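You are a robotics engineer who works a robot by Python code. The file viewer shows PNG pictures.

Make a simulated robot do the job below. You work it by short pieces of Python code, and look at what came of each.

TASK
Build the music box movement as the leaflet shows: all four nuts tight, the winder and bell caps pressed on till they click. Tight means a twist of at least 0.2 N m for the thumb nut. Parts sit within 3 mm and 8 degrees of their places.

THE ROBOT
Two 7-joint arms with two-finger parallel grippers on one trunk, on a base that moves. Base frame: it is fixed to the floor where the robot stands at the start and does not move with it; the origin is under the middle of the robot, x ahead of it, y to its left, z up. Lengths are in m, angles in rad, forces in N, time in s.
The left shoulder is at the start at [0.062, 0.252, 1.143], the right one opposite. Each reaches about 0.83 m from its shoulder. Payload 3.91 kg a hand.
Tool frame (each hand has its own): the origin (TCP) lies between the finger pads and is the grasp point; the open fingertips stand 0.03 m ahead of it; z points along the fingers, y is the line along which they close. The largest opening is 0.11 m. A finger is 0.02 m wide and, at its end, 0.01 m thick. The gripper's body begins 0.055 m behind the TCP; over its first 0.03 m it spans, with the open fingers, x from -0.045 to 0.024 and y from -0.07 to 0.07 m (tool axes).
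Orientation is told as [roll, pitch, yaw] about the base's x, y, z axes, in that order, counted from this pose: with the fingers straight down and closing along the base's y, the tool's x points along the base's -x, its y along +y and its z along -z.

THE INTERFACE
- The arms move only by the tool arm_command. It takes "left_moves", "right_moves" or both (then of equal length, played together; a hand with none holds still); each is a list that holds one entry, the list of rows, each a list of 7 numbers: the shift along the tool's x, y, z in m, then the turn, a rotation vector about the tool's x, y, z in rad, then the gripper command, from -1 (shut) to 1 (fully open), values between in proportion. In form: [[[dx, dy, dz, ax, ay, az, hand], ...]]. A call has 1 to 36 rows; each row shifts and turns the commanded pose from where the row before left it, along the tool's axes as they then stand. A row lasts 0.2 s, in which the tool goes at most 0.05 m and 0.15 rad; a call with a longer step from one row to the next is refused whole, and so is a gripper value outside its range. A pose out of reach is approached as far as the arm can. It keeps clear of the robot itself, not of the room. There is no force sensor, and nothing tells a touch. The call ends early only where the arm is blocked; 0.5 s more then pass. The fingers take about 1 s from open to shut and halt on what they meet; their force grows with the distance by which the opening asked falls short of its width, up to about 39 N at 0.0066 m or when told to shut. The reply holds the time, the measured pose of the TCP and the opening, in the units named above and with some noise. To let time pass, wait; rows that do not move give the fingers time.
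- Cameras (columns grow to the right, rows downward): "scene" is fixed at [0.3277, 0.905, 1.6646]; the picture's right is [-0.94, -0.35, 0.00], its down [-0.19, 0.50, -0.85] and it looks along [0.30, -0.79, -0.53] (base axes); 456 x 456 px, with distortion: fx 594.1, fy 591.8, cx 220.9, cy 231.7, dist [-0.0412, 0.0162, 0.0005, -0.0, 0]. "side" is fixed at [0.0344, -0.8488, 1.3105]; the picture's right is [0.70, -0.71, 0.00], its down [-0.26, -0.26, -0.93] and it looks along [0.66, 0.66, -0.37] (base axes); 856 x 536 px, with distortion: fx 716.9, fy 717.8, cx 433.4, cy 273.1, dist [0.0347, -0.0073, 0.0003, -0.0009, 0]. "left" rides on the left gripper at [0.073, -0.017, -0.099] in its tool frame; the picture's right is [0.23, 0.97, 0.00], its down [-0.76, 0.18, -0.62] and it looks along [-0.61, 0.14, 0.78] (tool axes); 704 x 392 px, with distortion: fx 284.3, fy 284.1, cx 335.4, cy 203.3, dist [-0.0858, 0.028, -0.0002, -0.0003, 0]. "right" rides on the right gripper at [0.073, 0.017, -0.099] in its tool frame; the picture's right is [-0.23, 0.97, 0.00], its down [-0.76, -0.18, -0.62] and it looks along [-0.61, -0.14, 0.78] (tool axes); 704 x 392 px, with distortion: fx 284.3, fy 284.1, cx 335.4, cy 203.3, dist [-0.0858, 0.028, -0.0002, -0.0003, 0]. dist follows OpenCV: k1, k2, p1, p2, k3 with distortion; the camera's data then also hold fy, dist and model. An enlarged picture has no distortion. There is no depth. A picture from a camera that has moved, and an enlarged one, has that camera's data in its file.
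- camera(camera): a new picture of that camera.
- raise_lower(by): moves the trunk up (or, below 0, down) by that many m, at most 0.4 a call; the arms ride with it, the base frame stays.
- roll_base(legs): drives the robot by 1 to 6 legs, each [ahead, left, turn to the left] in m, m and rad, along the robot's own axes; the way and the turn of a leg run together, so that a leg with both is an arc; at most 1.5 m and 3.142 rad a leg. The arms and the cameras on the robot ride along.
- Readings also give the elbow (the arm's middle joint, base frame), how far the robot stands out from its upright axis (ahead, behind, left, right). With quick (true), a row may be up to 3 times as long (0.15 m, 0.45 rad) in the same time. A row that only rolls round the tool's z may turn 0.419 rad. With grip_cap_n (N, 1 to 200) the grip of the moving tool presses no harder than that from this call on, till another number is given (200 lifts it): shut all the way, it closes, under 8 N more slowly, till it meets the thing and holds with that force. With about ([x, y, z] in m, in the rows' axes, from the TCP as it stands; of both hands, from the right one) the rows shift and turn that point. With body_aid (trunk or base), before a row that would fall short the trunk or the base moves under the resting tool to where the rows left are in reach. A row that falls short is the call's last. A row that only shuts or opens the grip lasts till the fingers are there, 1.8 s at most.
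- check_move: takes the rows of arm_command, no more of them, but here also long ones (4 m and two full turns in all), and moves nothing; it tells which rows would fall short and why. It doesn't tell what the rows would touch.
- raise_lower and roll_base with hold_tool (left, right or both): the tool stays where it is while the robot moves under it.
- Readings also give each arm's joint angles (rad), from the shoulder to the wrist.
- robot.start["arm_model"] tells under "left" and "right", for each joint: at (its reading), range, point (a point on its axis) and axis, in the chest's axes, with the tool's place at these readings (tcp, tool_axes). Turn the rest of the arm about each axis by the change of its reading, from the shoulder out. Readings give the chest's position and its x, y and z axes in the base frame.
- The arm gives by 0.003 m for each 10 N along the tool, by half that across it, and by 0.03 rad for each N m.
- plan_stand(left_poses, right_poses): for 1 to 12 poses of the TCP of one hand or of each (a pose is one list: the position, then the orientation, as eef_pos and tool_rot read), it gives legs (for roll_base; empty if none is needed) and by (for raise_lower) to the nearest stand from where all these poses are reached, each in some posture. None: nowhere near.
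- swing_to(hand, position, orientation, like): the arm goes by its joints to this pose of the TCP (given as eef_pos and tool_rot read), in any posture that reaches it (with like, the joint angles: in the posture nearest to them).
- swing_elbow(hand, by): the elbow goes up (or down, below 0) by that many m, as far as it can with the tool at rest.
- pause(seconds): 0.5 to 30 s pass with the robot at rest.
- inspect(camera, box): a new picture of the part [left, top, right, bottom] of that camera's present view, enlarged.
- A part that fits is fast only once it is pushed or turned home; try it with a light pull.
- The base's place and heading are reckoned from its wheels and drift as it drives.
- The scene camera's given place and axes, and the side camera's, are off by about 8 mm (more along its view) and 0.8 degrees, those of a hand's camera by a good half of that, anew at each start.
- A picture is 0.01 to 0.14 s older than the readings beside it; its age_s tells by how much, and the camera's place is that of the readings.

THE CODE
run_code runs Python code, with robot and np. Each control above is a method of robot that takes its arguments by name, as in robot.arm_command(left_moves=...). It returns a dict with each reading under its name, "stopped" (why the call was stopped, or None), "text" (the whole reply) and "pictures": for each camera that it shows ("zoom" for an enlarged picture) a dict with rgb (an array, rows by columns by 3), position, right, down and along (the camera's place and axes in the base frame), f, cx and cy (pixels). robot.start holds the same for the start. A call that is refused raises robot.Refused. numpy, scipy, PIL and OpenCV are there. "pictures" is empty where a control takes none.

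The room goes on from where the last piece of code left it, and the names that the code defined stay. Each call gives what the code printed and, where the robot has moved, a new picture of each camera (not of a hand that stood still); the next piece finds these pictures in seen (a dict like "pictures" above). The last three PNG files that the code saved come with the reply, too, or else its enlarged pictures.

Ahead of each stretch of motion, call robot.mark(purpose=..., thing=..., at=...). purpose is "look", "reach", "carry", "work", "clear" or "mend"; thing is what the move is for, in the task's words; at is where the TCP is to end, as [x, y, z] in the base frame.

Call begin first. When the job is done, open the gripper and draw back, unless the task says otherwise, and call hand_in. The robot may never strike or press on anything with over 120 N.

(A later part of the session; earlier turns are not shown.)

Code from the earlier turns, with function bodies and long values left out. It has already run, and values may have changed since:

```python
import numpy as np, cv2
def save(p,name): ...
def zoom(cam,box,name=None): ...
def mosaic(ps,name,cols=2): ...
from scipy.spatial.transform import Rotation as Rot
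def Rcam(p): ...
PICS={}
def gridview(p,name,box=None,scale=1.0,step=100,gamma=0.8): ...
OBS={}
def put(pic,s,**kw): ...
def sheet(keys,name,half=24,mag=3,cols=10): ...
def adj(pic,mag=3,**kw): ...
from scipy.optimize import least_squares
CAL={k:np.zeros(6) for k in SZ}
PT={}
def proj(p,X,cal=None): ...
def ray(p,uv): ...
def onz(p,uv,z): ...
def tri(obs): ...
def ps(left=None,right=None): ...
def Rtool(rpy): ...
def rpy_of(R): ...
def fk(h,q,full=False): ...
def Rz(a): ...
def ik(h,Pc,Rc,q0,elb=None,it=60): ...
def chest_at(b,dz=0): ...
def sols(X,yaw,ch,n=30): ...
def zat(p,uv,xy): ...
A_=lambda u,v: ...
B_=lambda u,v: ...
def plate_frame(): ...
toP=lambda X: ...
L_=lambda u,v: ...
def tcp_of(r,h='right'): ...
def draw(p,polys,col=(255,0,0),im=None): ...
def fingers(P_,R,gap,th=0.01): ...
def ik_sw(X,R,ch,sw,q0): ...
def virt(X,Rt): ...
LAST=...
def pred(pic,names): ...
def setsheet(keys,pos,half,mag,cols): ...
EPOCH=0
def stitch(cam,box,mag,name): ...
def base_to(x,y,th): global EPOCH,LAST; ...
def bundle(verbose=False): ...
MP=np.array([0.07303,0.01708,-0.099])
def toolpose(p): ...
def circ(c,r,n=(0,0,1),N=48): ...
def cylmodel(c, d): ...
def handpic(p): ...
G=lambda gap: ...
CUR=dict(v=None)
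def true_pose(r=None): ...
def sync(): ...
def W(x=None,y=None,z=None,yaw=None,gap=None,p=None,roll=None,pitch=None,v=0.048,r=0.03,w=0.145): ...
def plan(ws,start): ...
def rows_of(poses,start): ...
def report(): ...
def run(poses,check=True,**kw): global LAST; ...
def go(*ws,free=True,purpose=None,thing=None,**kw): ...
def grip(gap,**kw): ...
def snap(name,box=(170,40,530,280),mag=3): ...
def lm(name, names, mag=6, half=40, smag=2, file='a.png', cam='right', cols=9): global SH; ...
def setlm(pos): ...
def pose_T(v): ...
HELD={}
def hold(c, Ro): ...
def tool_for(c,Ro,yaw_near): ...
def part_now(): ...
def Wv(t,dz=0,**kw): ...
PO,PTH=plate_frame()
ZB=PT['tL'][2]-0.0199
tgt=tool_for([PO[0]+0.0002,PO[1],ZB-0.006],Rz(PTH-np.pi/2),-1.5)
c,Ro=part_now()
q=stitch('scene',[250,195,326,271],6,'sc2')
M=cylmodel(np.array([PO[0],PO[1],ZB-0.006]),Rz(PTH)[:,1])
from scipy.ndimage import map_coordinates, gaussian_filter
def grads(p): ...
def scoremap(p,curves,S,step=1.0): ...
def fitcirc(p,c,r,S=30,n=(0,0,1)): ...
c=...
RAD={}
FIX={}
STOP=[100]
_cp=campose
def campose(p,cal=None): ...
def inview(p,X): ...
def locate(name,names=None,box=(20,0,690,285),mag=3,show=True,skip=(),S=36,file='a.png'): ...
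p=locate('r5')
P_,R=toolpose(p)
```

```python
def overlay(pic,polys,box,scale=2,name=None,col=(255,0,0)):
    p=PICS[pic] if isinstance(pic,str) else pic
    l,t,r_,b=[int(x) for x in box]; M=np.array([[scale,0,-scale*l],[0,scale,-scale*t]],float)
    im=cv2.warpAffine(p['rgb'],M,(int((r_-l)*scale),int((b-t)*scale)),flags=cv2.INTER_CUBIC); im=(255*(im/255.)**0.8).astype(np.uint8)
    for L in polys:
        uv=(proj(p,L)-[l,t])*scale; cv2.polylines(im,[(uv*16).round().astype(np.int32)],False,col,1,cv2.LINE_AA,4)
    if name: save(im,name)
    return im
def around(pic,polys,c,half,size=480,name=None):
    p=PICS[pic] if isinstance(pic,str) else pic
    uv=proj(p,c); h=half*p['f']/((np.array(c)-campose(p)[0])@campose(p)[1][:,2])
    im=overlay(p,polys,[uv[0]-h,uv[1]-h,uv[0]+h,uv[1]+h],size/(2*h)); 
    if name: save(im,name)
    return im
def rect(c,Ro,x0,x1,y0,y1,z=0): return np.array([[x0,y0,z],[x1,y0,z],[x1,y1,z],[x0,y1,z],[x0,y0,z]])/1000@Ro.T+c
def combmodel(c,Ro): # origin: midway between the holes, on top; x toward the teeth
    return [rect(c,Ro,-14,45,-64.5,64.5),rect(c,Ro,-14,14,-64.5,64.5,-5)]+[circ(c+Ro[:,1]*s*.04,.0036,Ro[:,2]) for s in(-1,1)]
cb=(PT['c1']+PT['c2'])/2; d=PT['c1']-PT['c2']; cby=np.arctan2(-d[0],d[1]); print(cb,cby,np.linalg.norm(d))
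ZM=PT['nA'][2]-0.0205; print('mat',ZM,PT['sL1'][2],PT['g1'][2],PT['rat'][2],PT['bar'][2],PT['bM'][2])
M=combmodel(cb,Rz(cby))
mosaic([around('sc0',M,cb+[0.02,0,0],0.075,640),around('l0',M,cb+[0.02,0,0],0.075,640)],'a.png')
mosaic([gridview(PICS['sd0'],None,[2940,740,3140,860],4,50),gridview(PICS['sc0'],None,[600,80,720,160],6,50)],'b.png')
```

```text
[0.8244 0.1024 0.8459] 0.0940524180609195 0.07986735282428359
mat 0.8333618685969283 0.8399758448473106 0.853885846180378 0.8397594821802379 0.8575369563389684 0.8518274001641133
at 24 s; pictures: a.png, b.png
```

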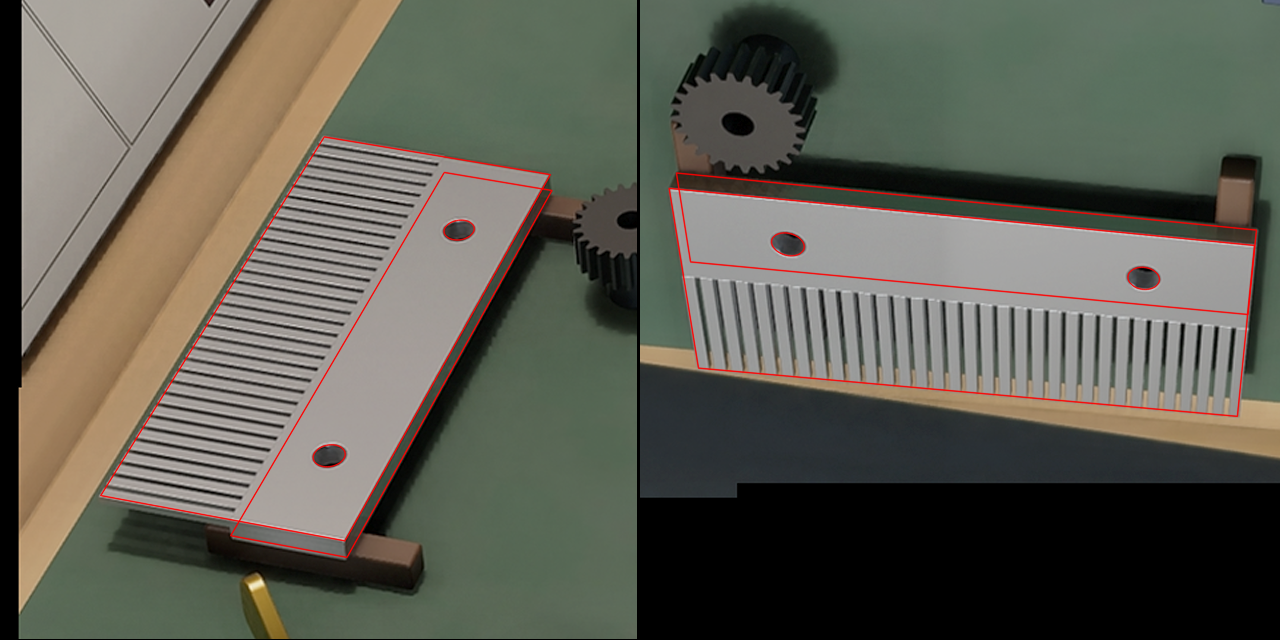

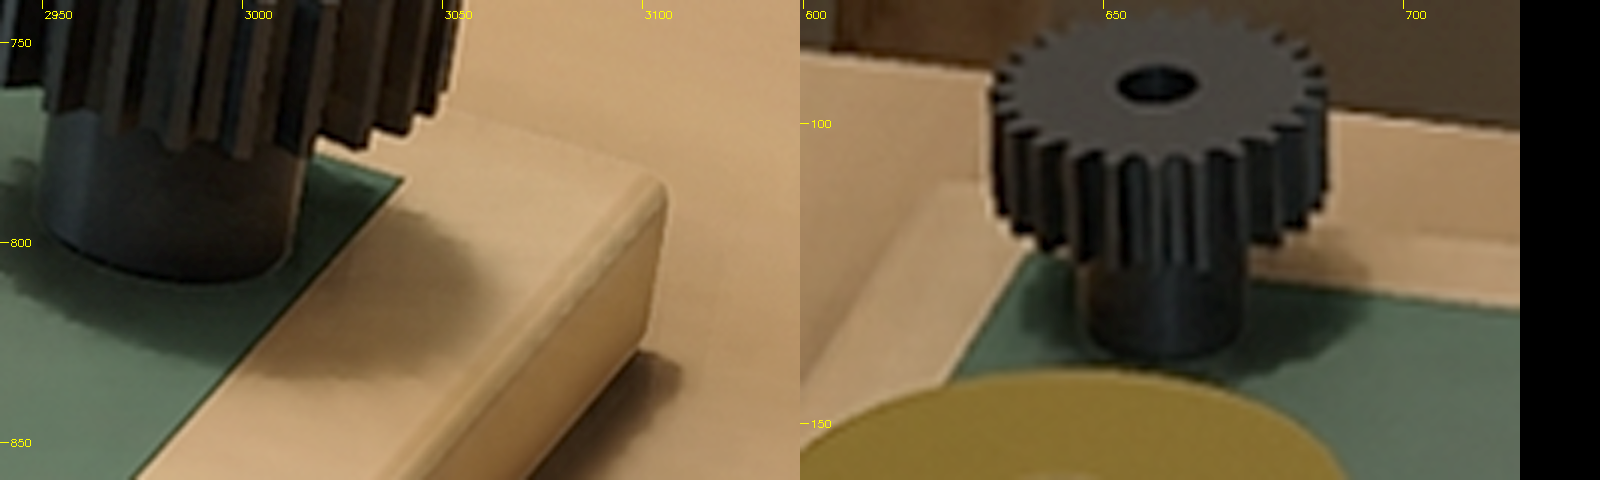

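```python
robot.mark(purpose='clear',thing='cylinder',at=[0.646,-0.383,0.96])
grip(0.05)
gc=cb+Rz(cby)@[0.0155,0,0]; gz=cb[2]-0.0045+0.03
go(W(z=0.975,r=0.04),W(p=gc,z=0.965,yaw=cby-np.pi/2,roll=0,pitch=0,gap=0.074,r=0.04),W(z=gz+0.03,v=0.035),purpose='reach',thing='comb')
p=locate('r6'); print(toolpose(p)[0],gc,gz)
P_,R=toolpose(p); overlay(p,combmodel(cb,Rz(cby))+fingers(P_,R,0.074),[500,0,1600,900],0.8,'b.png')
q=stitch('side',[430,325,640,440],6,'sd2'); overlay(q,cylmodel(np.array([PO[0],PO[1],ZB-0.006]),Rz(PTH)[:,1]),[0,50,1100,690],0.8,'c.png');
```

```text
t 24.7 pose [ 0.6485 -0.3832  0.8917  0.0045 -0.0044 -1.4841] err mm/mrad [ 2.3  0.4  2.1  0.1 -0.1  2.2] gap 0.0503 q [1.976, 1.885, -1.737, 1.796, 1.532, -1.361, 1.745] stopped None
t 28.3 pose [ 0.8389  0.1048  0.9019 -0.0007 -0.0028 -1.4782] err mm/mrad [-0.9  1.   0.4 -0.7 -2.8 -1.4] gap 0.0733 q [1.941, 0.529, -1.58, 1.148, 1.522, -1.494, 2.449] stopped None
fix [-0.34 -1.15 -0.4  -0.23 -1.42 -0.94] sd [0.24 0.31 0.47] nA(0.39 0.4) c1(0.25 0.2) c2(0.33 0.6) g3(0.31 0.1)
[0.8386 0.1037 0.9015] [0.8398 0.1038 0.8459] 0.8714254981745151
at 28 s; pictures: scene, right, side, a.png, b.png, c.png
```

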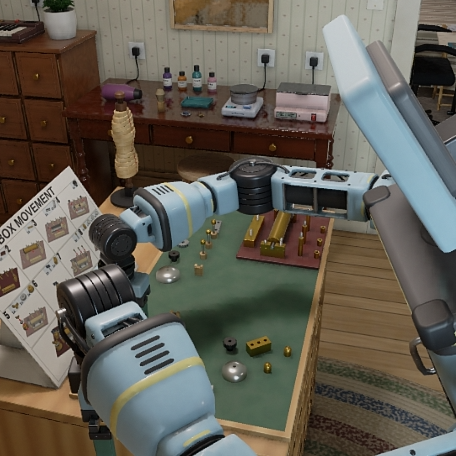

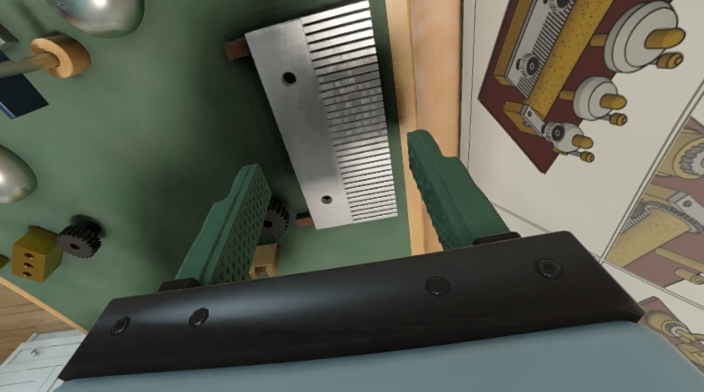

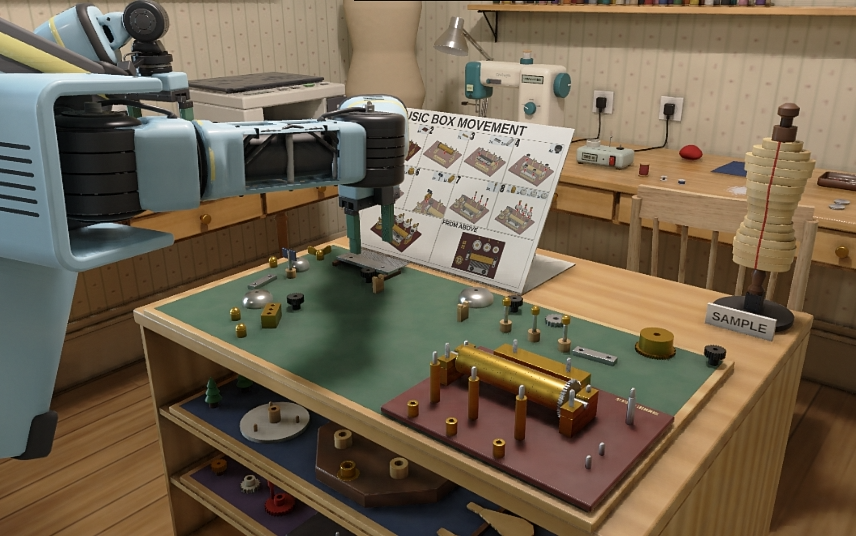

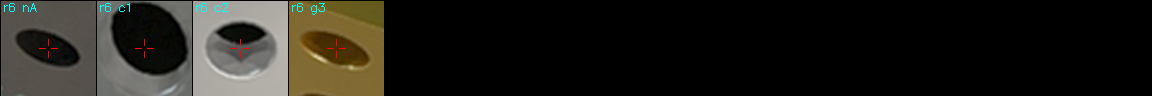

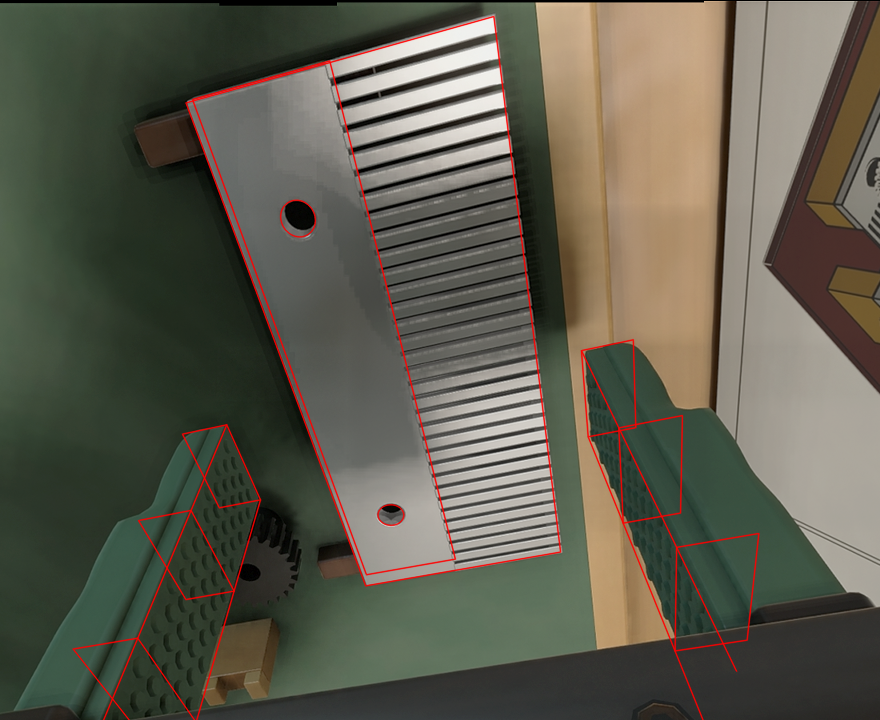

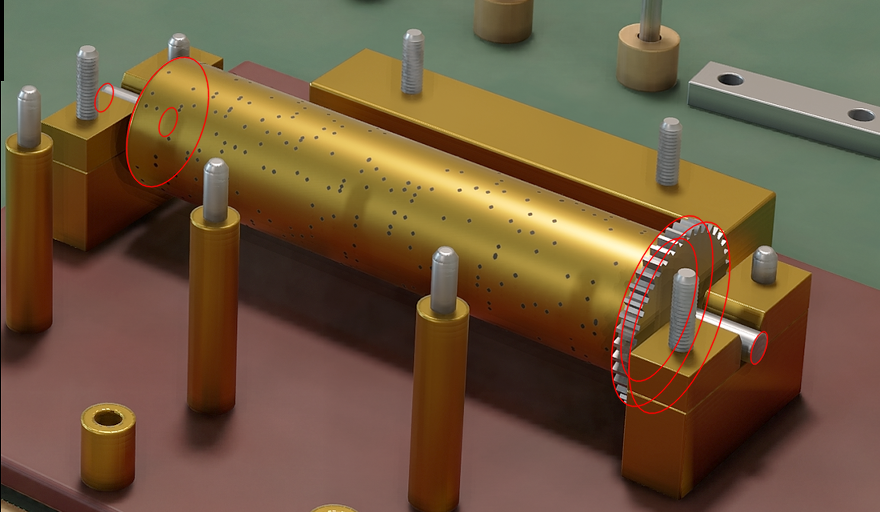

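```python
CORR=dict(v=np.zeros(6))
def raw_pose(r=None):
    p=(r or LAST)['pictures'].get('right') or robot.camera(camera='right')['pictures']['right']
    return vec(*toolpose(dict(p,cam='right',ep=EPOCH)))
def vec(P_,R):
    e=rpy_of(R)
    if CUR['v'] is not None: e[2]+=2*np.pi*np.round((CUR['v'][5]-e[2])/(2*np.pi))
    return np.r_[P_,e]
def true_pose(r=None): return raw_pose(r)+CORR['v']
_loc=locate
def locate(*a,**k):
    p=_loc(*a,**k); CORR['v']=vec(*toolpose(p))-raw_pose(); print('at',true_pose(),'vs commanded',((true_pose()-CUR['v'][:6])*1000).round(1)); return p
CORR['v']=vec(*toolpose(p))-raw_pose()
go(W(p=gc,z=gz,yaw=cby-np.pi/2,roll=0,pitch=0,v=0.02),purpose='reach',thing='comb')
p=locate('r7',show=False)
P_,R=toolpose(p); overlay(p,combmodel(cb,Rz(cby))+fingers(P_,R,0.074),[500,0,1600,900],0.8,'b.png')
q=stitch('side',[330,230,420,285],6,'t'); overlay(q,combmodel(cb,Rz(cby))+fingers(P_,R,0.074),[0,0,560,400],1.5,'c.png');
```

```text
t 29.2 pose [ 0.8408  0.1029  0.8712  0.002  -0.0035 -1.4796] err mm/mrad [ 1.  -0.9 -0.3  2.  -3.5 -2.9] gap 0.0733 q [1.89, 0.511, -1.581, 1.11, 1.496, -1.449, 2.429] stopped None
fix [-0.41 -0.48 -0.05 -0.36 -0.37 -0.67] sd [0.18 0.25 0.4 ] nA(0.41 0.1) c1(0.26 0.3) c2(0.31 0.5)
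at [ 0.8407  0.1036  0.8715  0.0009 -0.0035 -1.4794] vs commanded [ 0.9 -0.3  0.1  0.9 -3.5 -2.6]
at 29 s; pictures: scene, right, side, b.png, c.png
```

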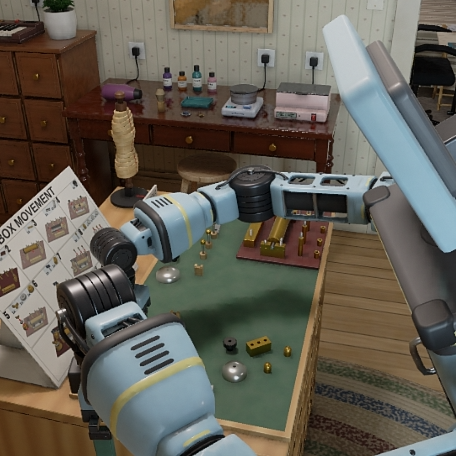

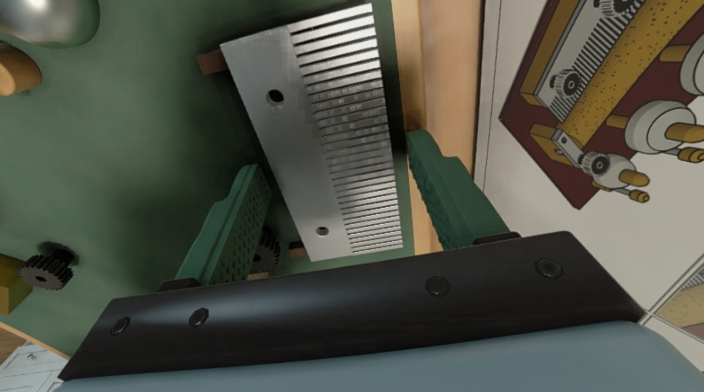

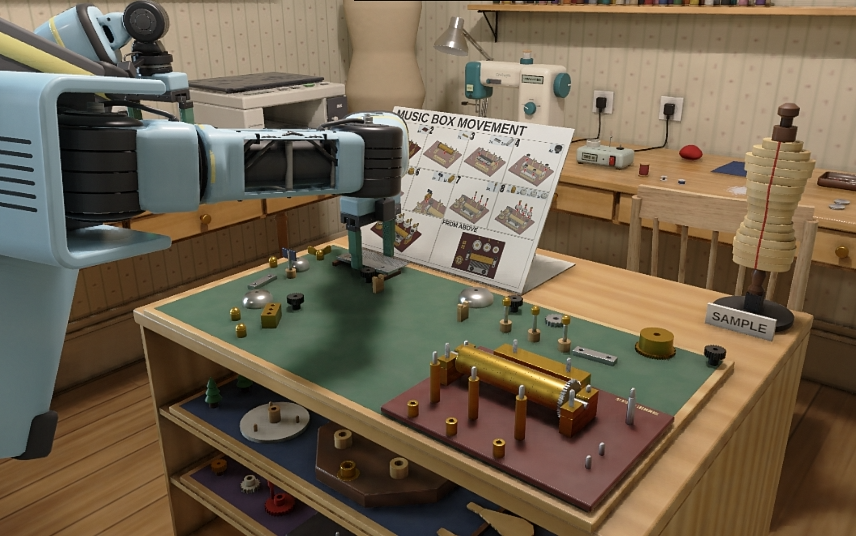

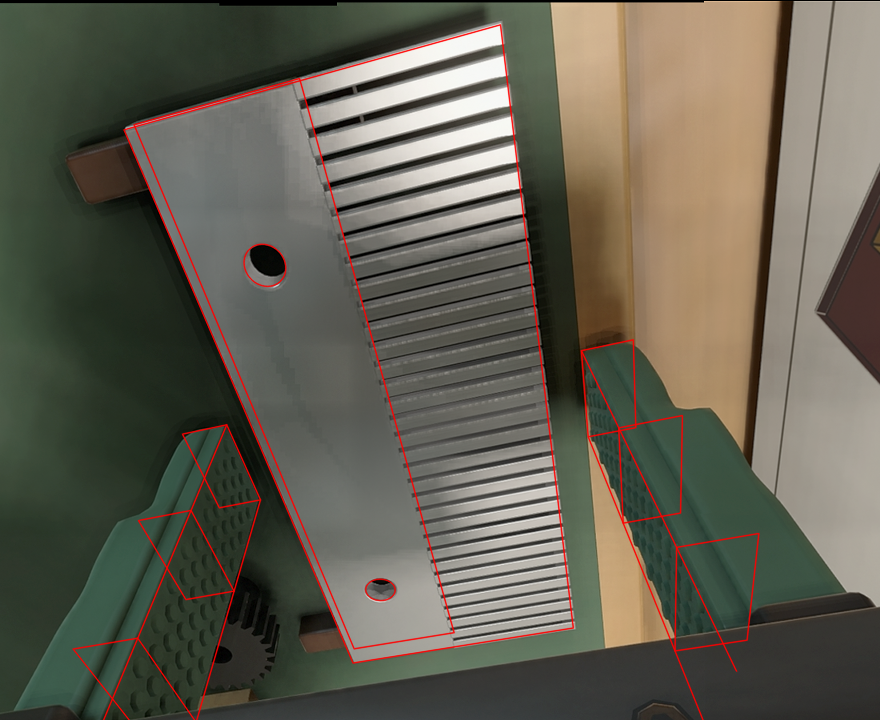

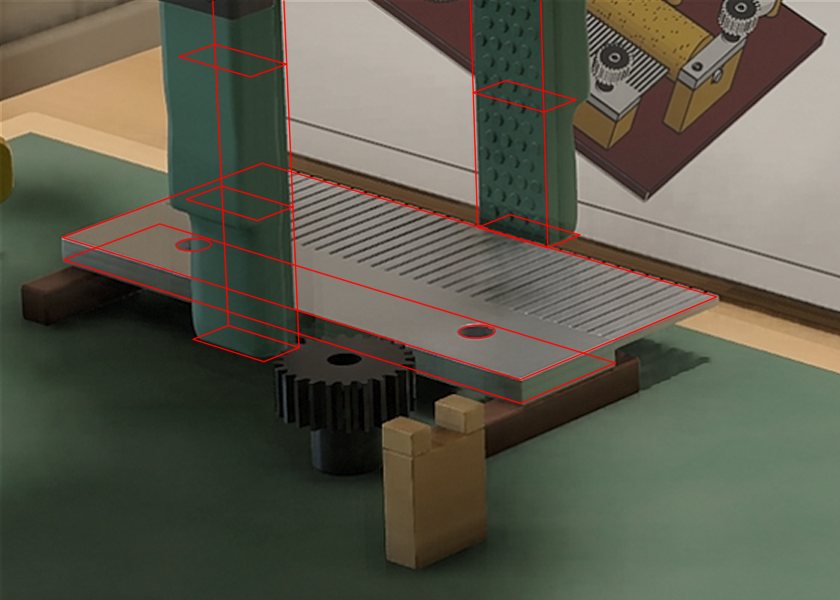

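```python
grip(0.0,grip_cap_n=28)
hold(cb,Rz(cby))
go(W(z=gz+0.05,v=0.03),purpose='carry',thing='comb')
def handsnap(name,box=(150,0,560,280),mag=3):
    p=stitch('right',list(box),mag,name); h=dict(handpic(p),rgb=p['rgb']); PICS[name+'h']=h; return h
h=handsnap('r8')
overlay(h,combmodel(HELD['p'],HELD['R']),[0,0,1250,900],0.8,'a.png');
```

```text
t 30.2 pose [ 0.8408  0.1039  0.8708  0.0001  0.0053 -1.4796] err mm/mrad [ 1.   0.1 -0.6  0.1  5.3 -2.8] gap 0.0592 q [1.887, 0.515, -1.578, 1.11, 1.497, -1.445, 2.426] stopped None
held at [ -0.2 -16.5  24.9]
t 31.2 pose [ 0.8398  0.1015  0.9226  0.0005  0.0046 -1.4802] err mm/mrad [-1.  -2.4  1.1  0.4 -0.7 -0.6] gap 0.0592 q [1.976, 0.536, -1.573, 1.154, 1.543, -1.524, 2.443] stopped None
at 31 s; pictures: scene, right, side, a.png
```

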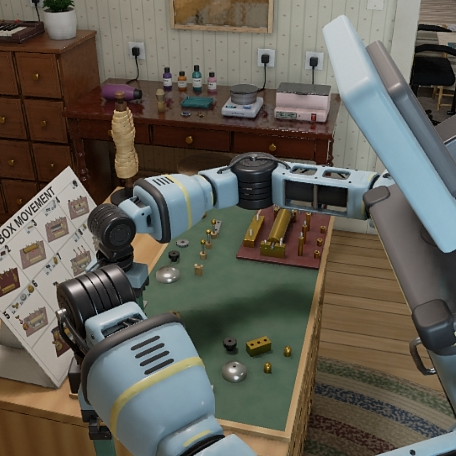

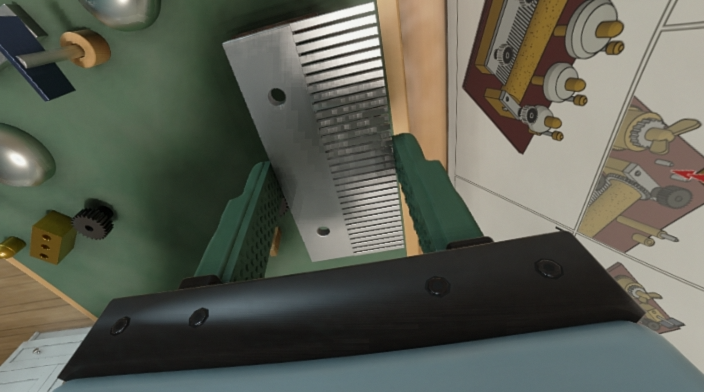

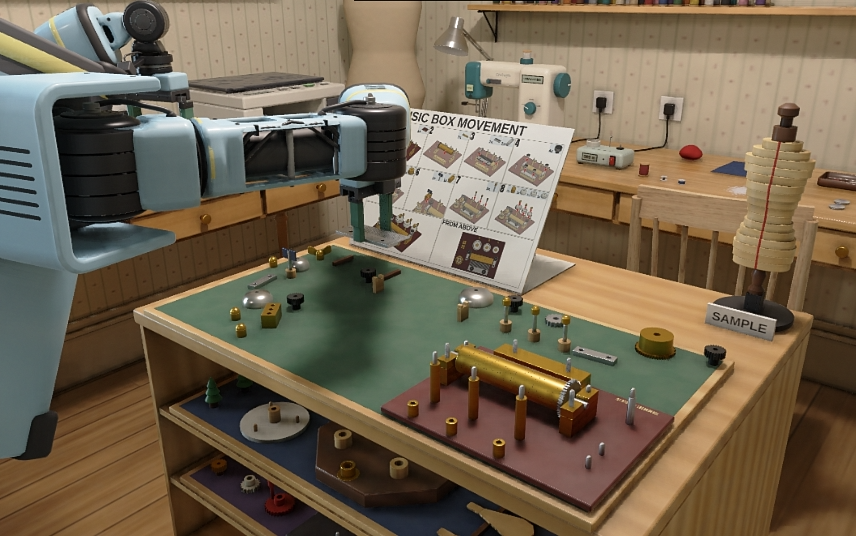

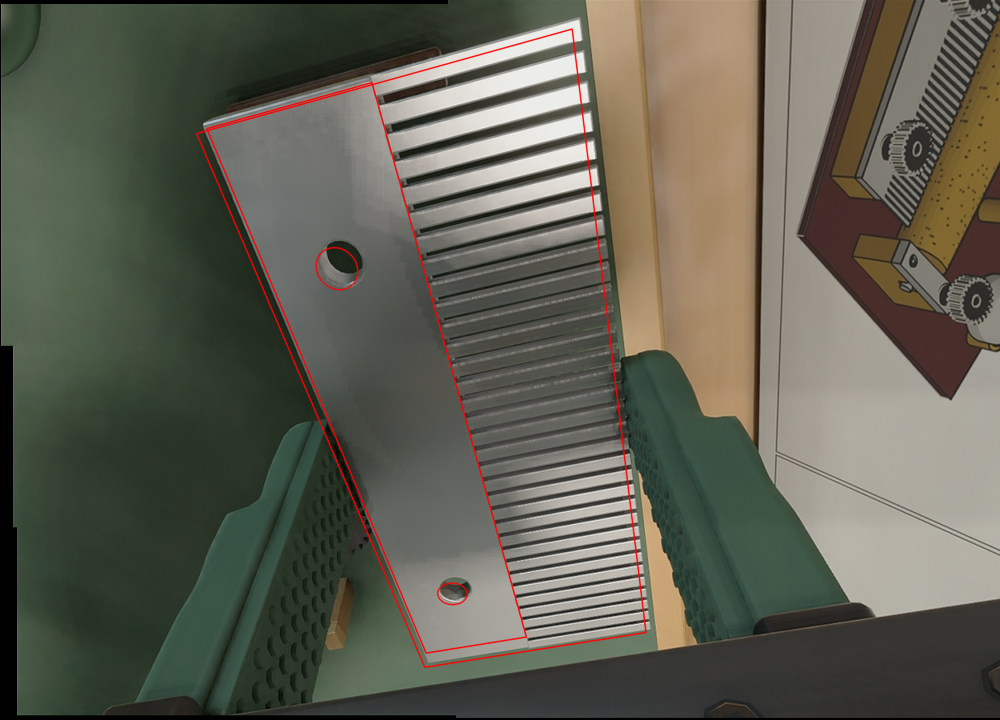

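```python
def dens(L,step=0.0015):
    L=np.array(L); out=[];tg=[]
    for a,b in zip(L[:-1],L[1:]):
        n=max(1,int(np.linalg.norm(b-a)/step))
        for t in (np.arange(n)+.5)/n: out.append(a+(b-a)*t); tg.append((b-a)/np.linalg.norm(b-a))
    return np.array(out),np.array(tg)
def edgefit(ps,model,c,Ro,sig=(2,2,1,10,10,20),ks=(14,9,5,3,2),quiet=False):
    # model(c,Ro)-> polylines (or model(c,Ro,p) when it depends on the view)
    ps=ps if isinstance(ps,list) else [ps]; v=np.zeros(6); sig=np.array(sig,float)/1000
    for k in ks:
        cur=(c+v[:3],Rot.from_rotvec(v[3:]).as_matrix()@Ro); data=[]
        for p in ps:
            Ls=model(*cur,p) if model.__code__.co_argcount>2 else model(*cur)
            XT=[dens(L) for L in Ls]; X=np.concatenate([x for x,_ in XT]); Tg=np.concatenate([t for _,t in XT])
            uv=proj(p,X); t=proj(p,X+Tg*1e-4)-uv; t/=np.linalg.norm(t,axis=1,keepdims=True); n=np.c_[t[:,1],-t[:,0]]
            s=np.arange(-k,k+.1,0.25); Q=(uv[:,None]+n[:,None]*s[None,:,None]).astype(np.float32); gx,gy=grads(p)
            Gx=cv2.remap(gx,Q[...,0],Q[...,1],cv2.INTER_LINEAR);Gy=cv2.remap(gy,Q[...,0],Q[...,1],cv2.INTER_LINEAR)
            gn=np.linalg.norm(Gx*n[:,None,:1]+Gy*n[:,None,1:],axis=2)-np.linalg.norm(Gx*t[:,None,:1]+Gy*t[:,None,1:],axis=2)
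            gn=gn*(1-0.3*(s/k)**2); j=gn.argmax(1); ok=(gn.max(1)>0.012)&(j>0)&(j<len(s)-1)
            data.append((p,((X-cur[0])@cur[1])[ok],(uv+n*s[j][:,None])[ok],n[ok]))
        def f(w):
            R=Rot.from_rotvec(w[3:]).as_matrix()@Ro
            return np.r_[np.concatenate([((proj(p,L@R.T+c+w[:3])-m)*n).sum(1)/2.0 for p,L,m,n in data]),w/sig]
        r=least_squares(f,v,x_scale=0.001,loss='cauchy',f_scale=max(0.5,k/6)); v=r.x
    e=f(v)[:-6]*2
    if not quiet: print('edgefit d',(v*1000).round(2),'n',len(e),'med',np.median(np.abs(e)).round(2))
    return c+v[:3],Rot.from_rotvec(v[3:]).as_matrix()@Ro
ct=lambda c,Ro:[rect(c,Ro,-14,45,-64.7,64.7)]+[circ(c+Ro[:,1]*s*.04,.00365,Ro[:,2]) for s in(-1,1)]
c,Ro=edgefit(h,ct,HELD['p']+[0.0007,0.001,0],HELD['R'],sig=(2,2,1,20,20,20)); HELD.update(p=c,R=Ro); print(c*1000,Ro)
overlay(h,ct(c,Ro),[0,0,1250,900],0.8,'a.png');
```

```text
edgefit d [ 0.62  0.87 -0.82 47.59 27.   10.  ] n 281 med 0.5
[  1.1387 -14.6255  24.0624] [[-0.0065  0.9997 -0.0219]
 [ 0.9988  0.0076  0.0476]
 [ 0.0477 -0.0216 -0.9986]]
at 31 s; pictures: a.png
```

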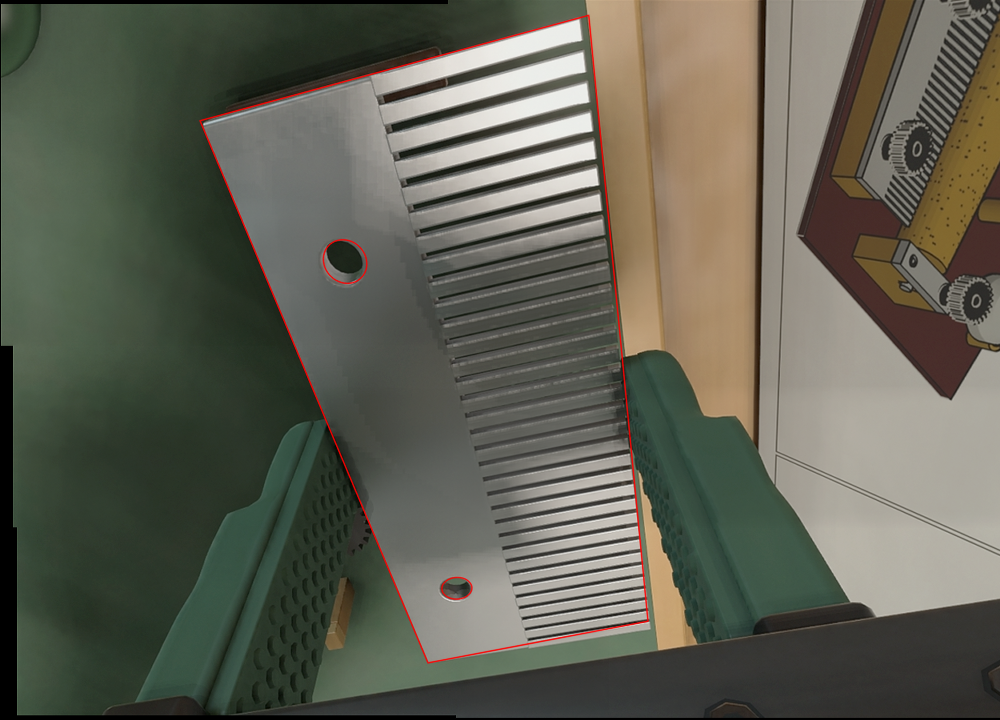

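```python
def pnp(p,L,uv,c,Ro,sig=(2,2,1,10,10,20),s=1.0):
    L=np.array(L)/1000; uv=np.array(uv,float); sig=np.array(sig,float)/1000
    f=lambda w:np.r_[(proj(p,L@(Rot.from_rotvec(w[3:]).as_matrix()@Ro).T+c+w[:3])-uv).ravel()/s,w/sig]
    v=least_squares(f,np.zeros(6),x_scale=0.001).x; print('pnp d',(v*1000).round(2),'res',(f(v)[:-6]*s).round(1))
    return c+v[:3],Rot.from_rotvec(v[3:]).as_matrix()@Ro
R0=np.array([[0,1,0],[1,0,0],[0,0,-1.]])
c,Ro=pnp(h,[[-14,65,0],[45,65,0],[45,-65,0],[-14,-65,0],[0,40,0],[0,-40,0]],np.array([(204,124),(581,18),(650,631),(425,666),(341.5,263.5),(454,591)])/0.8,np.array([0,-0.0155,0.025]),R0)
HELD.update(p=c,R=Ro); print(c*1000,Ro)
mosaic([around(h,ct(c,Ro),c+Ro[:,1]*s*.04,0.008,400) for s in(1,-1)],'a.png')
PO,PTH=plate_frame(); print([toP(PT[n]) for n in('cL','cR')],ZB)
```

```text
pnp d [ 0.33  0.11  0.15  1.31 -7.86  2.53] res [-2.1 -1.9 -0.6  1.6 -1.9  0.9  2.5 -0.1  1.9 -0.3  1.2 -0.1]
[  0.3266 -15.3927  25.1546] [[-0.0025  1.      0.0079]
 [ 1.      0.0025  0.0013]
 [ 0.0013  0.0079 -1.    ]]
[array([ 65.9,  43. , 882.7]), array([ 66. , -36.8, 882.6])] 0.876789374350533
at 31 s; pictures: a.png
```

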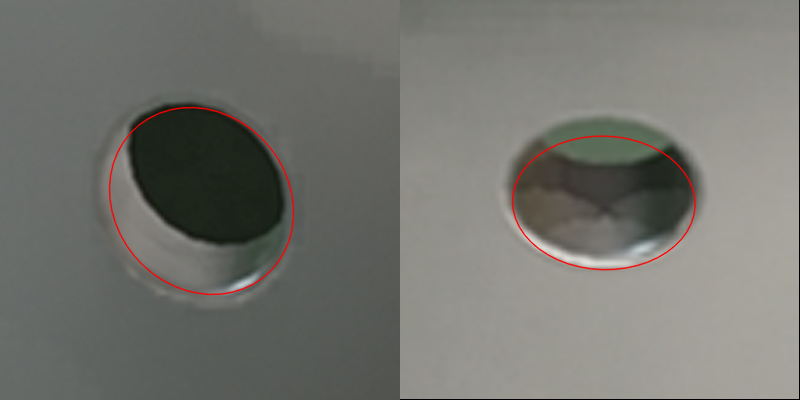

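```python
phi=np.radians(8); RC=Rz(PTH+np.pi)@Rot.from_euler('y',-phi).as_matrix()
cm=(PT['cL']+PT['cR'])/2+Rz(PTH)@[0.0005,0,0]
tgt=tool_for([cm[0],cm[1],ZB-0.006+0.0135],RC,1.66); print(tgt)
go(W(z=0.97,r=0.04),Wv(tgt,0.06,r=0.03),Wv(tgt,0.014,v=0.02),purpose='carry',thing='comb')
p=locate('r9',skip=('c1','c2')); c,Ro=part_now(); print(toP(c),toP(c+Ro[:,1]*.04),toP(c-Ro[:,1]*.04))
def pinmodel(n,r=0.003,L=0.015): return [circ(PT[n],RAD[n][0]/1000),circ(PT[n]-[0,0,0.0015],r)]
M=ct(c,Ro)+pinmodel('cL')+pinmodel('cR')
overlay(p,M,[450,0,1600,900],0.8,'b.png')
q=stitch('side',[470,305,620,400],6,'t'); overlay(q,M,[0,0,900,570],1.2,'c.png');
```

```text
[ 0.7007 -0.3732  0.9114  0.1409  0.0074  1.6586]
t 36.7 pose [ 0.7035 -0.3735  0.926   0.1399  0.0072  1.6659] err mm/mrad [ 2.8 -0.2  0.6 -1.1 -0.2  7.3] gap 0.0592 q [1.805, 1.655, -1.445, 1.552, 1.606, -1.609, -1.422] stopped None
fix [-1.79  1.23 -1.32  1.42  0.2  -6.15] sd [0.44 0.47 0.47] cL- cR- p2- k1- k2- sR1(0.45 0.6) sR2(0.36 0.6) rat(0.35 1.3) h3(0.20 0.2)
at [ 0.7026 -0.3716  0.9248  0.1396  0.0062  1.6604] vs commanded [ 1.9  1.7 -0.6 -1.3 -1.2  1.8]
[ 68.5   4.7 897.8] [ 68.6 -35.3 897.7] [ 68.4  44.7 897.8]
at 37 s; pictures: scene, right, side, a.png, b.png, c.png
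```

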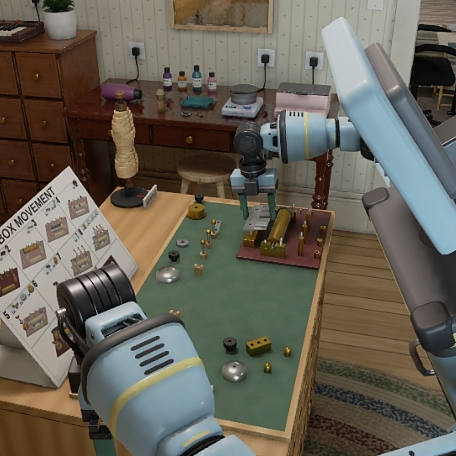

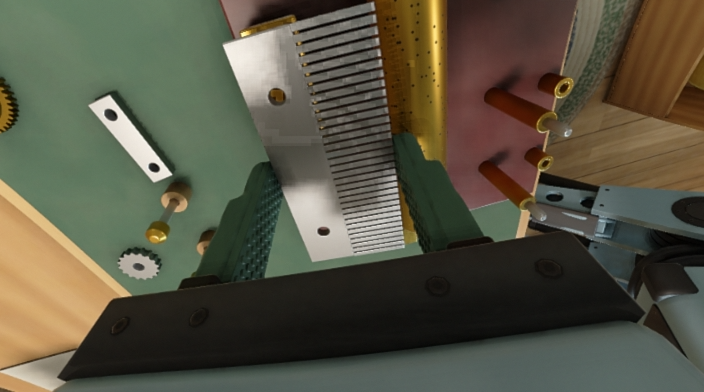

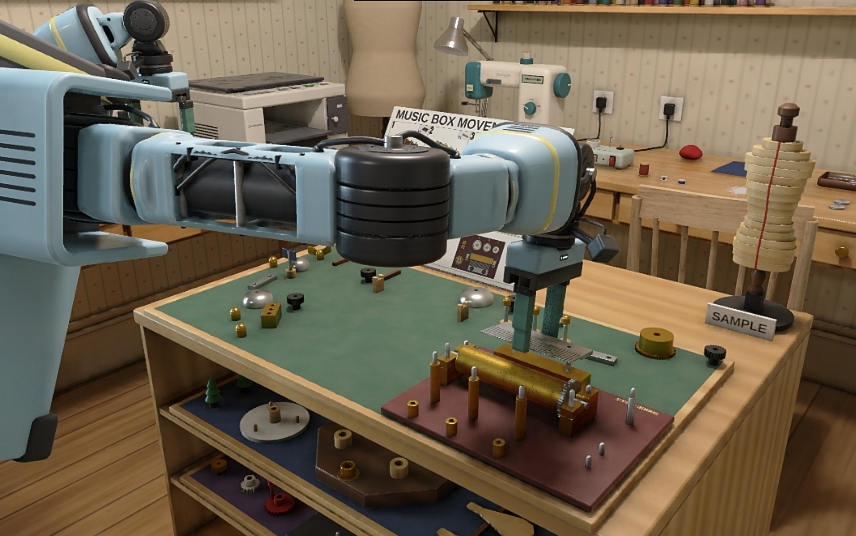

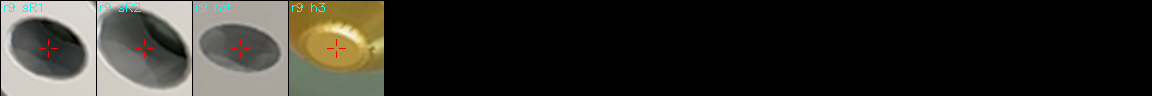

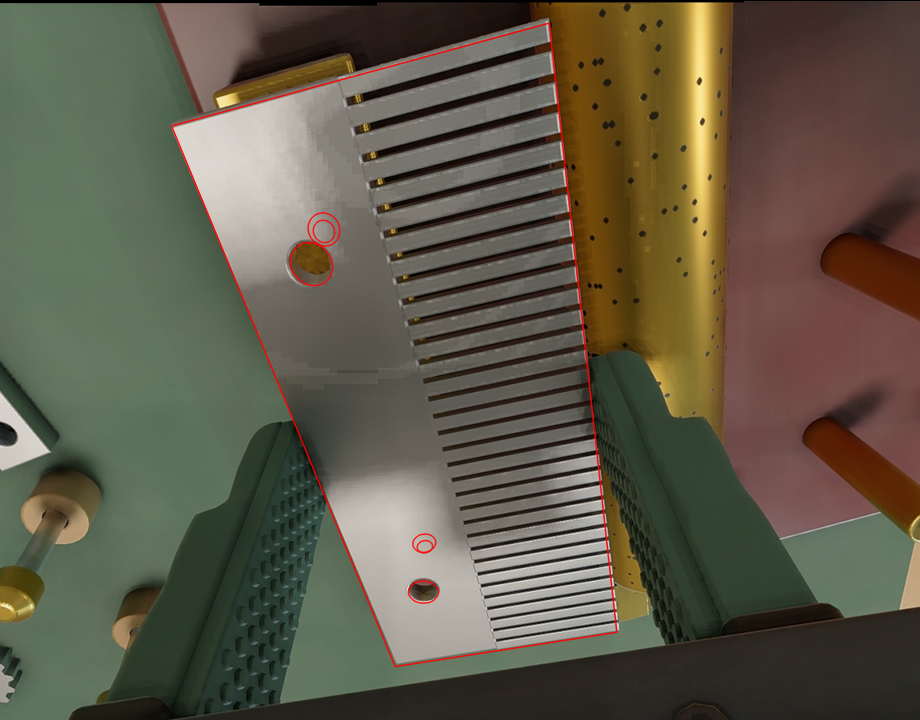

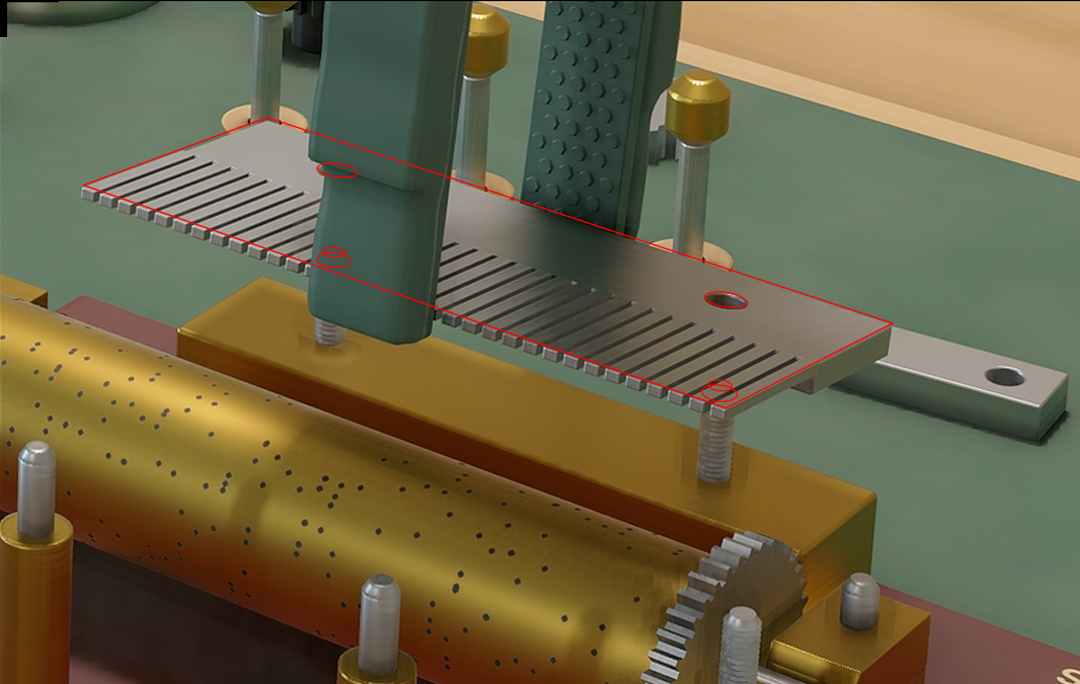

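```python
SIGT,SIGR=0.0015,0.004
def refit(p,names=None,skip=(),S=40,show=True,file='a.png',thr=0.17):
    s=p['stop']; FIX[s]=np.zeros(6); name=p['name']; o,Rc=campose(p)
    for k in [k for k in OBS if k[0]==name]: del OBS[k]
    names=[n for n in (names or RAD) if n in PT and n not in skip and np.linalg.norm(PT[n]-o)<0.36 and inview(p,PT[n])]
    maps={n:scoremap(p,[circ(PT[n],r/1000,N=32) for r in RAD[n]],S)[0] for n in names}
    pr=lambda n,v: proj(p,PT[n],dict(CAL)|{('st',s):v}); u0={n:pr(n,np.zeros(6)) for n in names}
    J={n:np.array([(pr(n,np.eye(6)[i]*1e-4)-u0[n])/1e-4 for i in range(6)]) for n in names}; sg=np.repeat([SIGT,SIGR],3)
    rg=np.random.default_rng(0); C=np.zeros((1,6))
    for sc_,N,dl in((1.2,200000,9),(0.25,100000,5),(0.08,60000,3),(0.03,30000,1)):
        V=C[rg.integers(len(C),size=N)]+rg.normal(size=(N,6))*sg*sc_; tot=-0.004*((V/sg)**2).sum(1)
        for n in names:
            d=V@J[n]; tot=tot+np.maximum(0.13,map_coordinates(cv2.dilate(maps[n],np.ones((dl,dl))),[d[:,1]+S,d[:,0]+S],order=1,cval=0.05))
        C=V[np.argsort(-tot)[:100]]
    v=C[0]; ob={}; sc={}
    for n in names:
        d=v@J[n]; i0,j0=np.clip(np.round(d[::-1]+S).astype(int),6,2*S-6); m=maps[n]; w=m[i0-3:i0+4,j0-3:j0+4]
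        i,j=np.unravel_index(w.argmax(),w.shape); i+=i0-3;j+=j0-3; sc[n]=m[i,j]
        sub=lambda a,b,c: float(np.clip((a-c)/(2*(a-2*b+c)-1e-9),-.5,.5))
        if m[i,j]>thr: ob[n]=u0[n]+[j-S+sub(*m[i,j-1:j+2]),i-S+sub(*m[i-1:i+2,j])]
    f=lambda v: np.r_[np.concatenate([pr(n,v)-ob[n] for n in ob]+[[]])/0.8,v/sg]
    r=least_squares(f,v,x_scale=0.001,loss='soft_l1',f_scale=1.5); FIX[s]=r.x
    Cv=np.linalg.inv(r.jac.T@r.jac); P_,R=toolpose(p); l=P_+R[:,2]*0.03-o; Jt=np.c_[np.eye(3),np.cross(np.eye(3),l).T]
    print('fix',(r.x*1000).round(1),'sd tip',(np.sqrt(np.diag(Jt@Cv@Jt.T))*1000).round(2),' '.join(f"{n}({sc[n]:.2f} {np.linalg.norm(proj(p,PT[n])-ob[n]):.1f})" if n in ob else f'{n}-' for n in names))
    for n in ob:
        if np.linalg.norm(proj(p,PT[n])-ob[n])<4: OBS[(name,n)]=ob[n]
    if show: sheet([(name,n) for n in ob if (name,n) in OBS],file,24,2,12)
    CORR['v']=vec(*toolpose(p))-raw_pose(); print('at',true_pose(),'vs commanded',((true_pose()-CUR['v'][:6])*1000).round(1)); return p
GONE={'c1','c2'}
def locate(name,names=None,box=(20,0,690,285),mag=3,show=False,skip=(),**k):
    p=stitch('right',list(box),mag,name); STOP[0]+=1; p['stop']=STOP[0]; p['sig']=0.8
    return refit(p,names,set(skip)|GONE,show=show,**k)
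refit(p,skip=('c1','c2','cL','cR'))
c,Ro=part_now(); print(toP(c+Ro[:,1]*.04),toP(c-Ro[:,1]*.04))
mosaic([around(p,[circ(PT[n],r/1000) for r in RAD[n]],PT[n],0.009,200) for n in('k1','k2','p2','p1','sR1','rat')],'b.png',6)
```

```text
fix [-1.7  1.3 -1.3  1.7  1.  -7.1] sd tip [0.19 0.08 0.09] p2(0.25 0.4) k1(0.31 0.2) k2(0.34 0.5) sR1(0.45 0.7) sR2(0.36 0.2) rat(0.35 1.0) h3(0.20 0.2)
at [ 0.7027 -0.3714  0.9248  0.1404  0.0058  1.6595] vs commanded [ 2.   1.8 -0.5 -0.5 -1.6  0.9]
[ 68.6 -35.2 897.7] [ 68.6  44.8 897.8]
at 37 s; pictures: a.png, b.png
```

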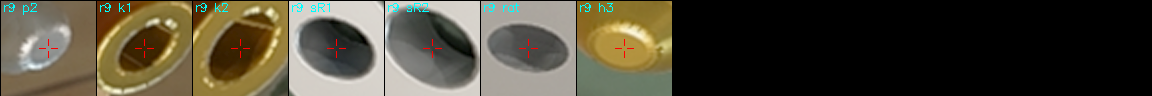

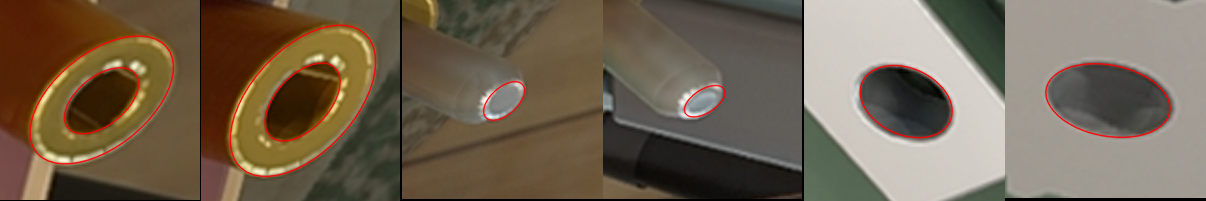

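```python
go(Wv(tgt,0.0052,v=0.008),purpose='carry',thing='comb')
p=locate('r10',skip=('cL','cR')); c,Ro=part_now(); print(toP(c+Ro[:,1]*.04),toP(c-Ro[:,1]*.04))
M=ct(c,Ro)+pinmodel('cL')+pinmodel('cR')
q=stitch('side',[470,305,620,400],6,'t')
mosaic([around(p,M,PT['cR'],0.012,400),around(p,M,PT['cL'],0.012,400),around(q,M+fingers(*toolpose(p),0.059),c,0.06,400)],'a.png',3)
```

```text
t 37.6 pose [ 0.6998 -0.3734  0.9164  0.1417  0.0068  1.6581] err mm/mrad [-0.9 -0.2 -0.1  0.7 -0.6 -0.6] gap 0.0592 q [1.791, 1.66, -1.457, 1.553, 1.607, -1.583, -1.426] stopped None
fix [ 0.8  1.6 -0.1  2.7 -0.8  0.7] sd tip [0.17 0.07 0.08] p2(0.24 0.5) k1(0.32 0.1) k2(0.37 0.5) sR1(0.44 0.6) sR2(0.36 0.2) rat(0.35 0.5) h3(0.20 0.2)
at [ 0.7018 -0.3731  0.9177  0.1397  0.006   1.6658] vs commanded [ 1.1  0.1  1.1 -1.2 -1.4  7.2]
[ 67.9 -36.8 890.6] [ 67.3  43.2 890.7]
at 38 s; pictures: scene, right, side, a.png
```

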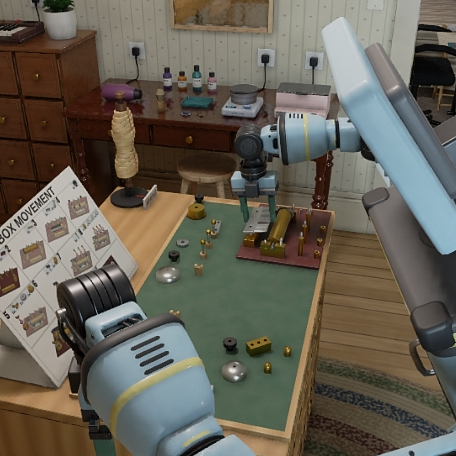

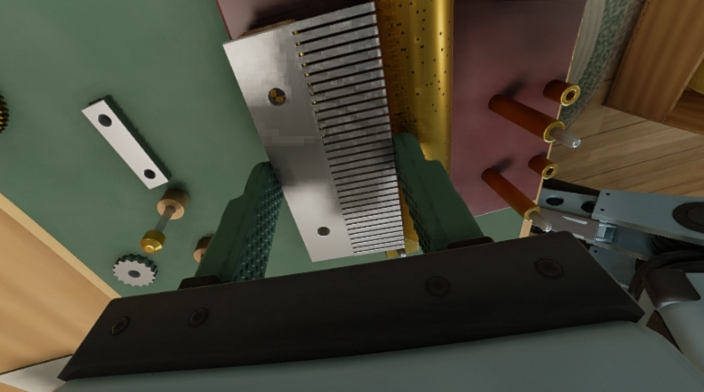

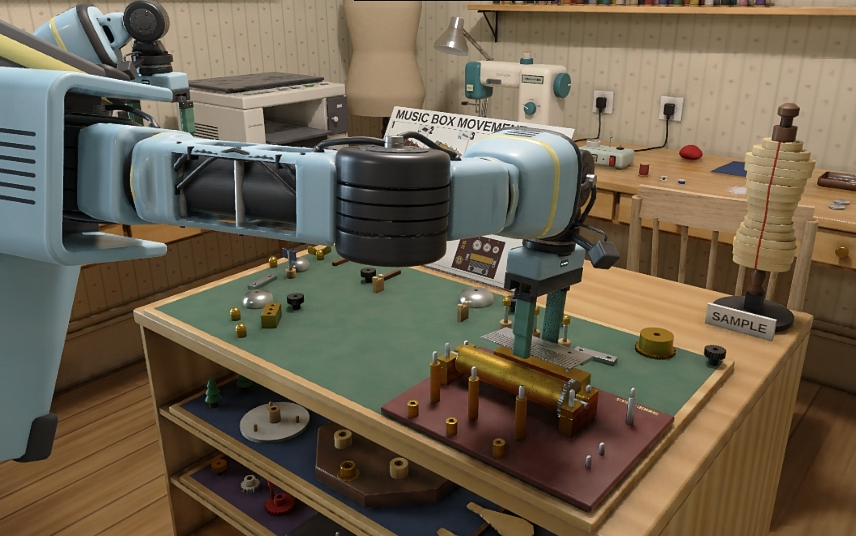

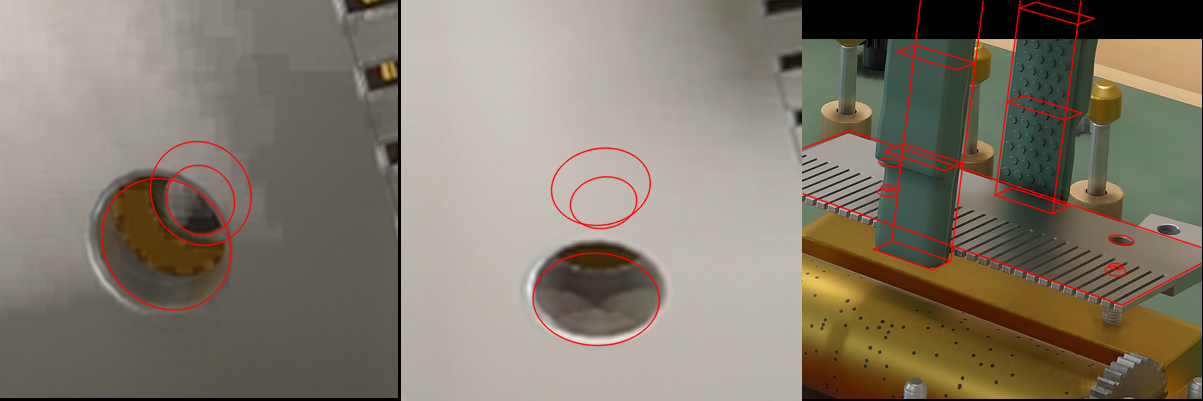

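```python
t2=tgt.copy(); t2[:3]+=Rz(PTH)@[-0.0003,0.0002,0]
go(Wv(t2,0.0045,v=0.003,r=0.001),Wv(t2,-0.0005,v=0.003),purpose='carry',thing='comb')
p=locate('r11',skip=('cL','cR')); c,Ro=part_now(); print(toP(c+Ro[:,1]*.04),toP(c-Ro[:,1]*.04))
M=ct(c,Ro)+pinmodel('cL')+pinmodel('cR')
q=stitch('side',[470,305,620,400],6,'t')
mosaic([around(p,M,PT['cR'],0.012,400),around(p,M,PT['cL'],0.012,400),around(q,M,c,0.06,400)],'a.png',3)
P_,R=toolpose(p); print('finger corner',[toP(P_+R@[0,s*0.0396,0.03]) for s in(1,-1)])
```

```text
t 38.7 pose [ 0.7012 -0.3737  0.9096  0.1399  0.0036  1.6588] err mm/mrad [ 0.8 -0.6 -1.3 -1.1 -3.9  0.2] gap 0.0592 q [1.778, 1.66, -1.468, 1.55, 1.611, -1.56, -1.421] stopped None
fix [ 0.2  1.8  1.  -0.7  0.3 -0.4] sd tip [0.18 0.07 0.08] p2(0.24 0.3) k1(0.33 0.3) k2(0.37 0.3) sR1(0.42 0.4) sR2(0.35 0.2) h3(0.22 0.5)
at [ 0.7006 -0.3738  0.9105  0.1412  0.0068  1.6577] vs commanded [ 0.2 -0.7 -0.4  0.3 -0.6 -0.9]
[ 66.3 -37.4 883.4] [ 66.4  42.6 883.4]
finger corner [array([ 11.2,   2.8, 886.3]), array([ 89.6,   2.9, 875.2])]
at 39 s; pictures: scene, right, side, a.png
```

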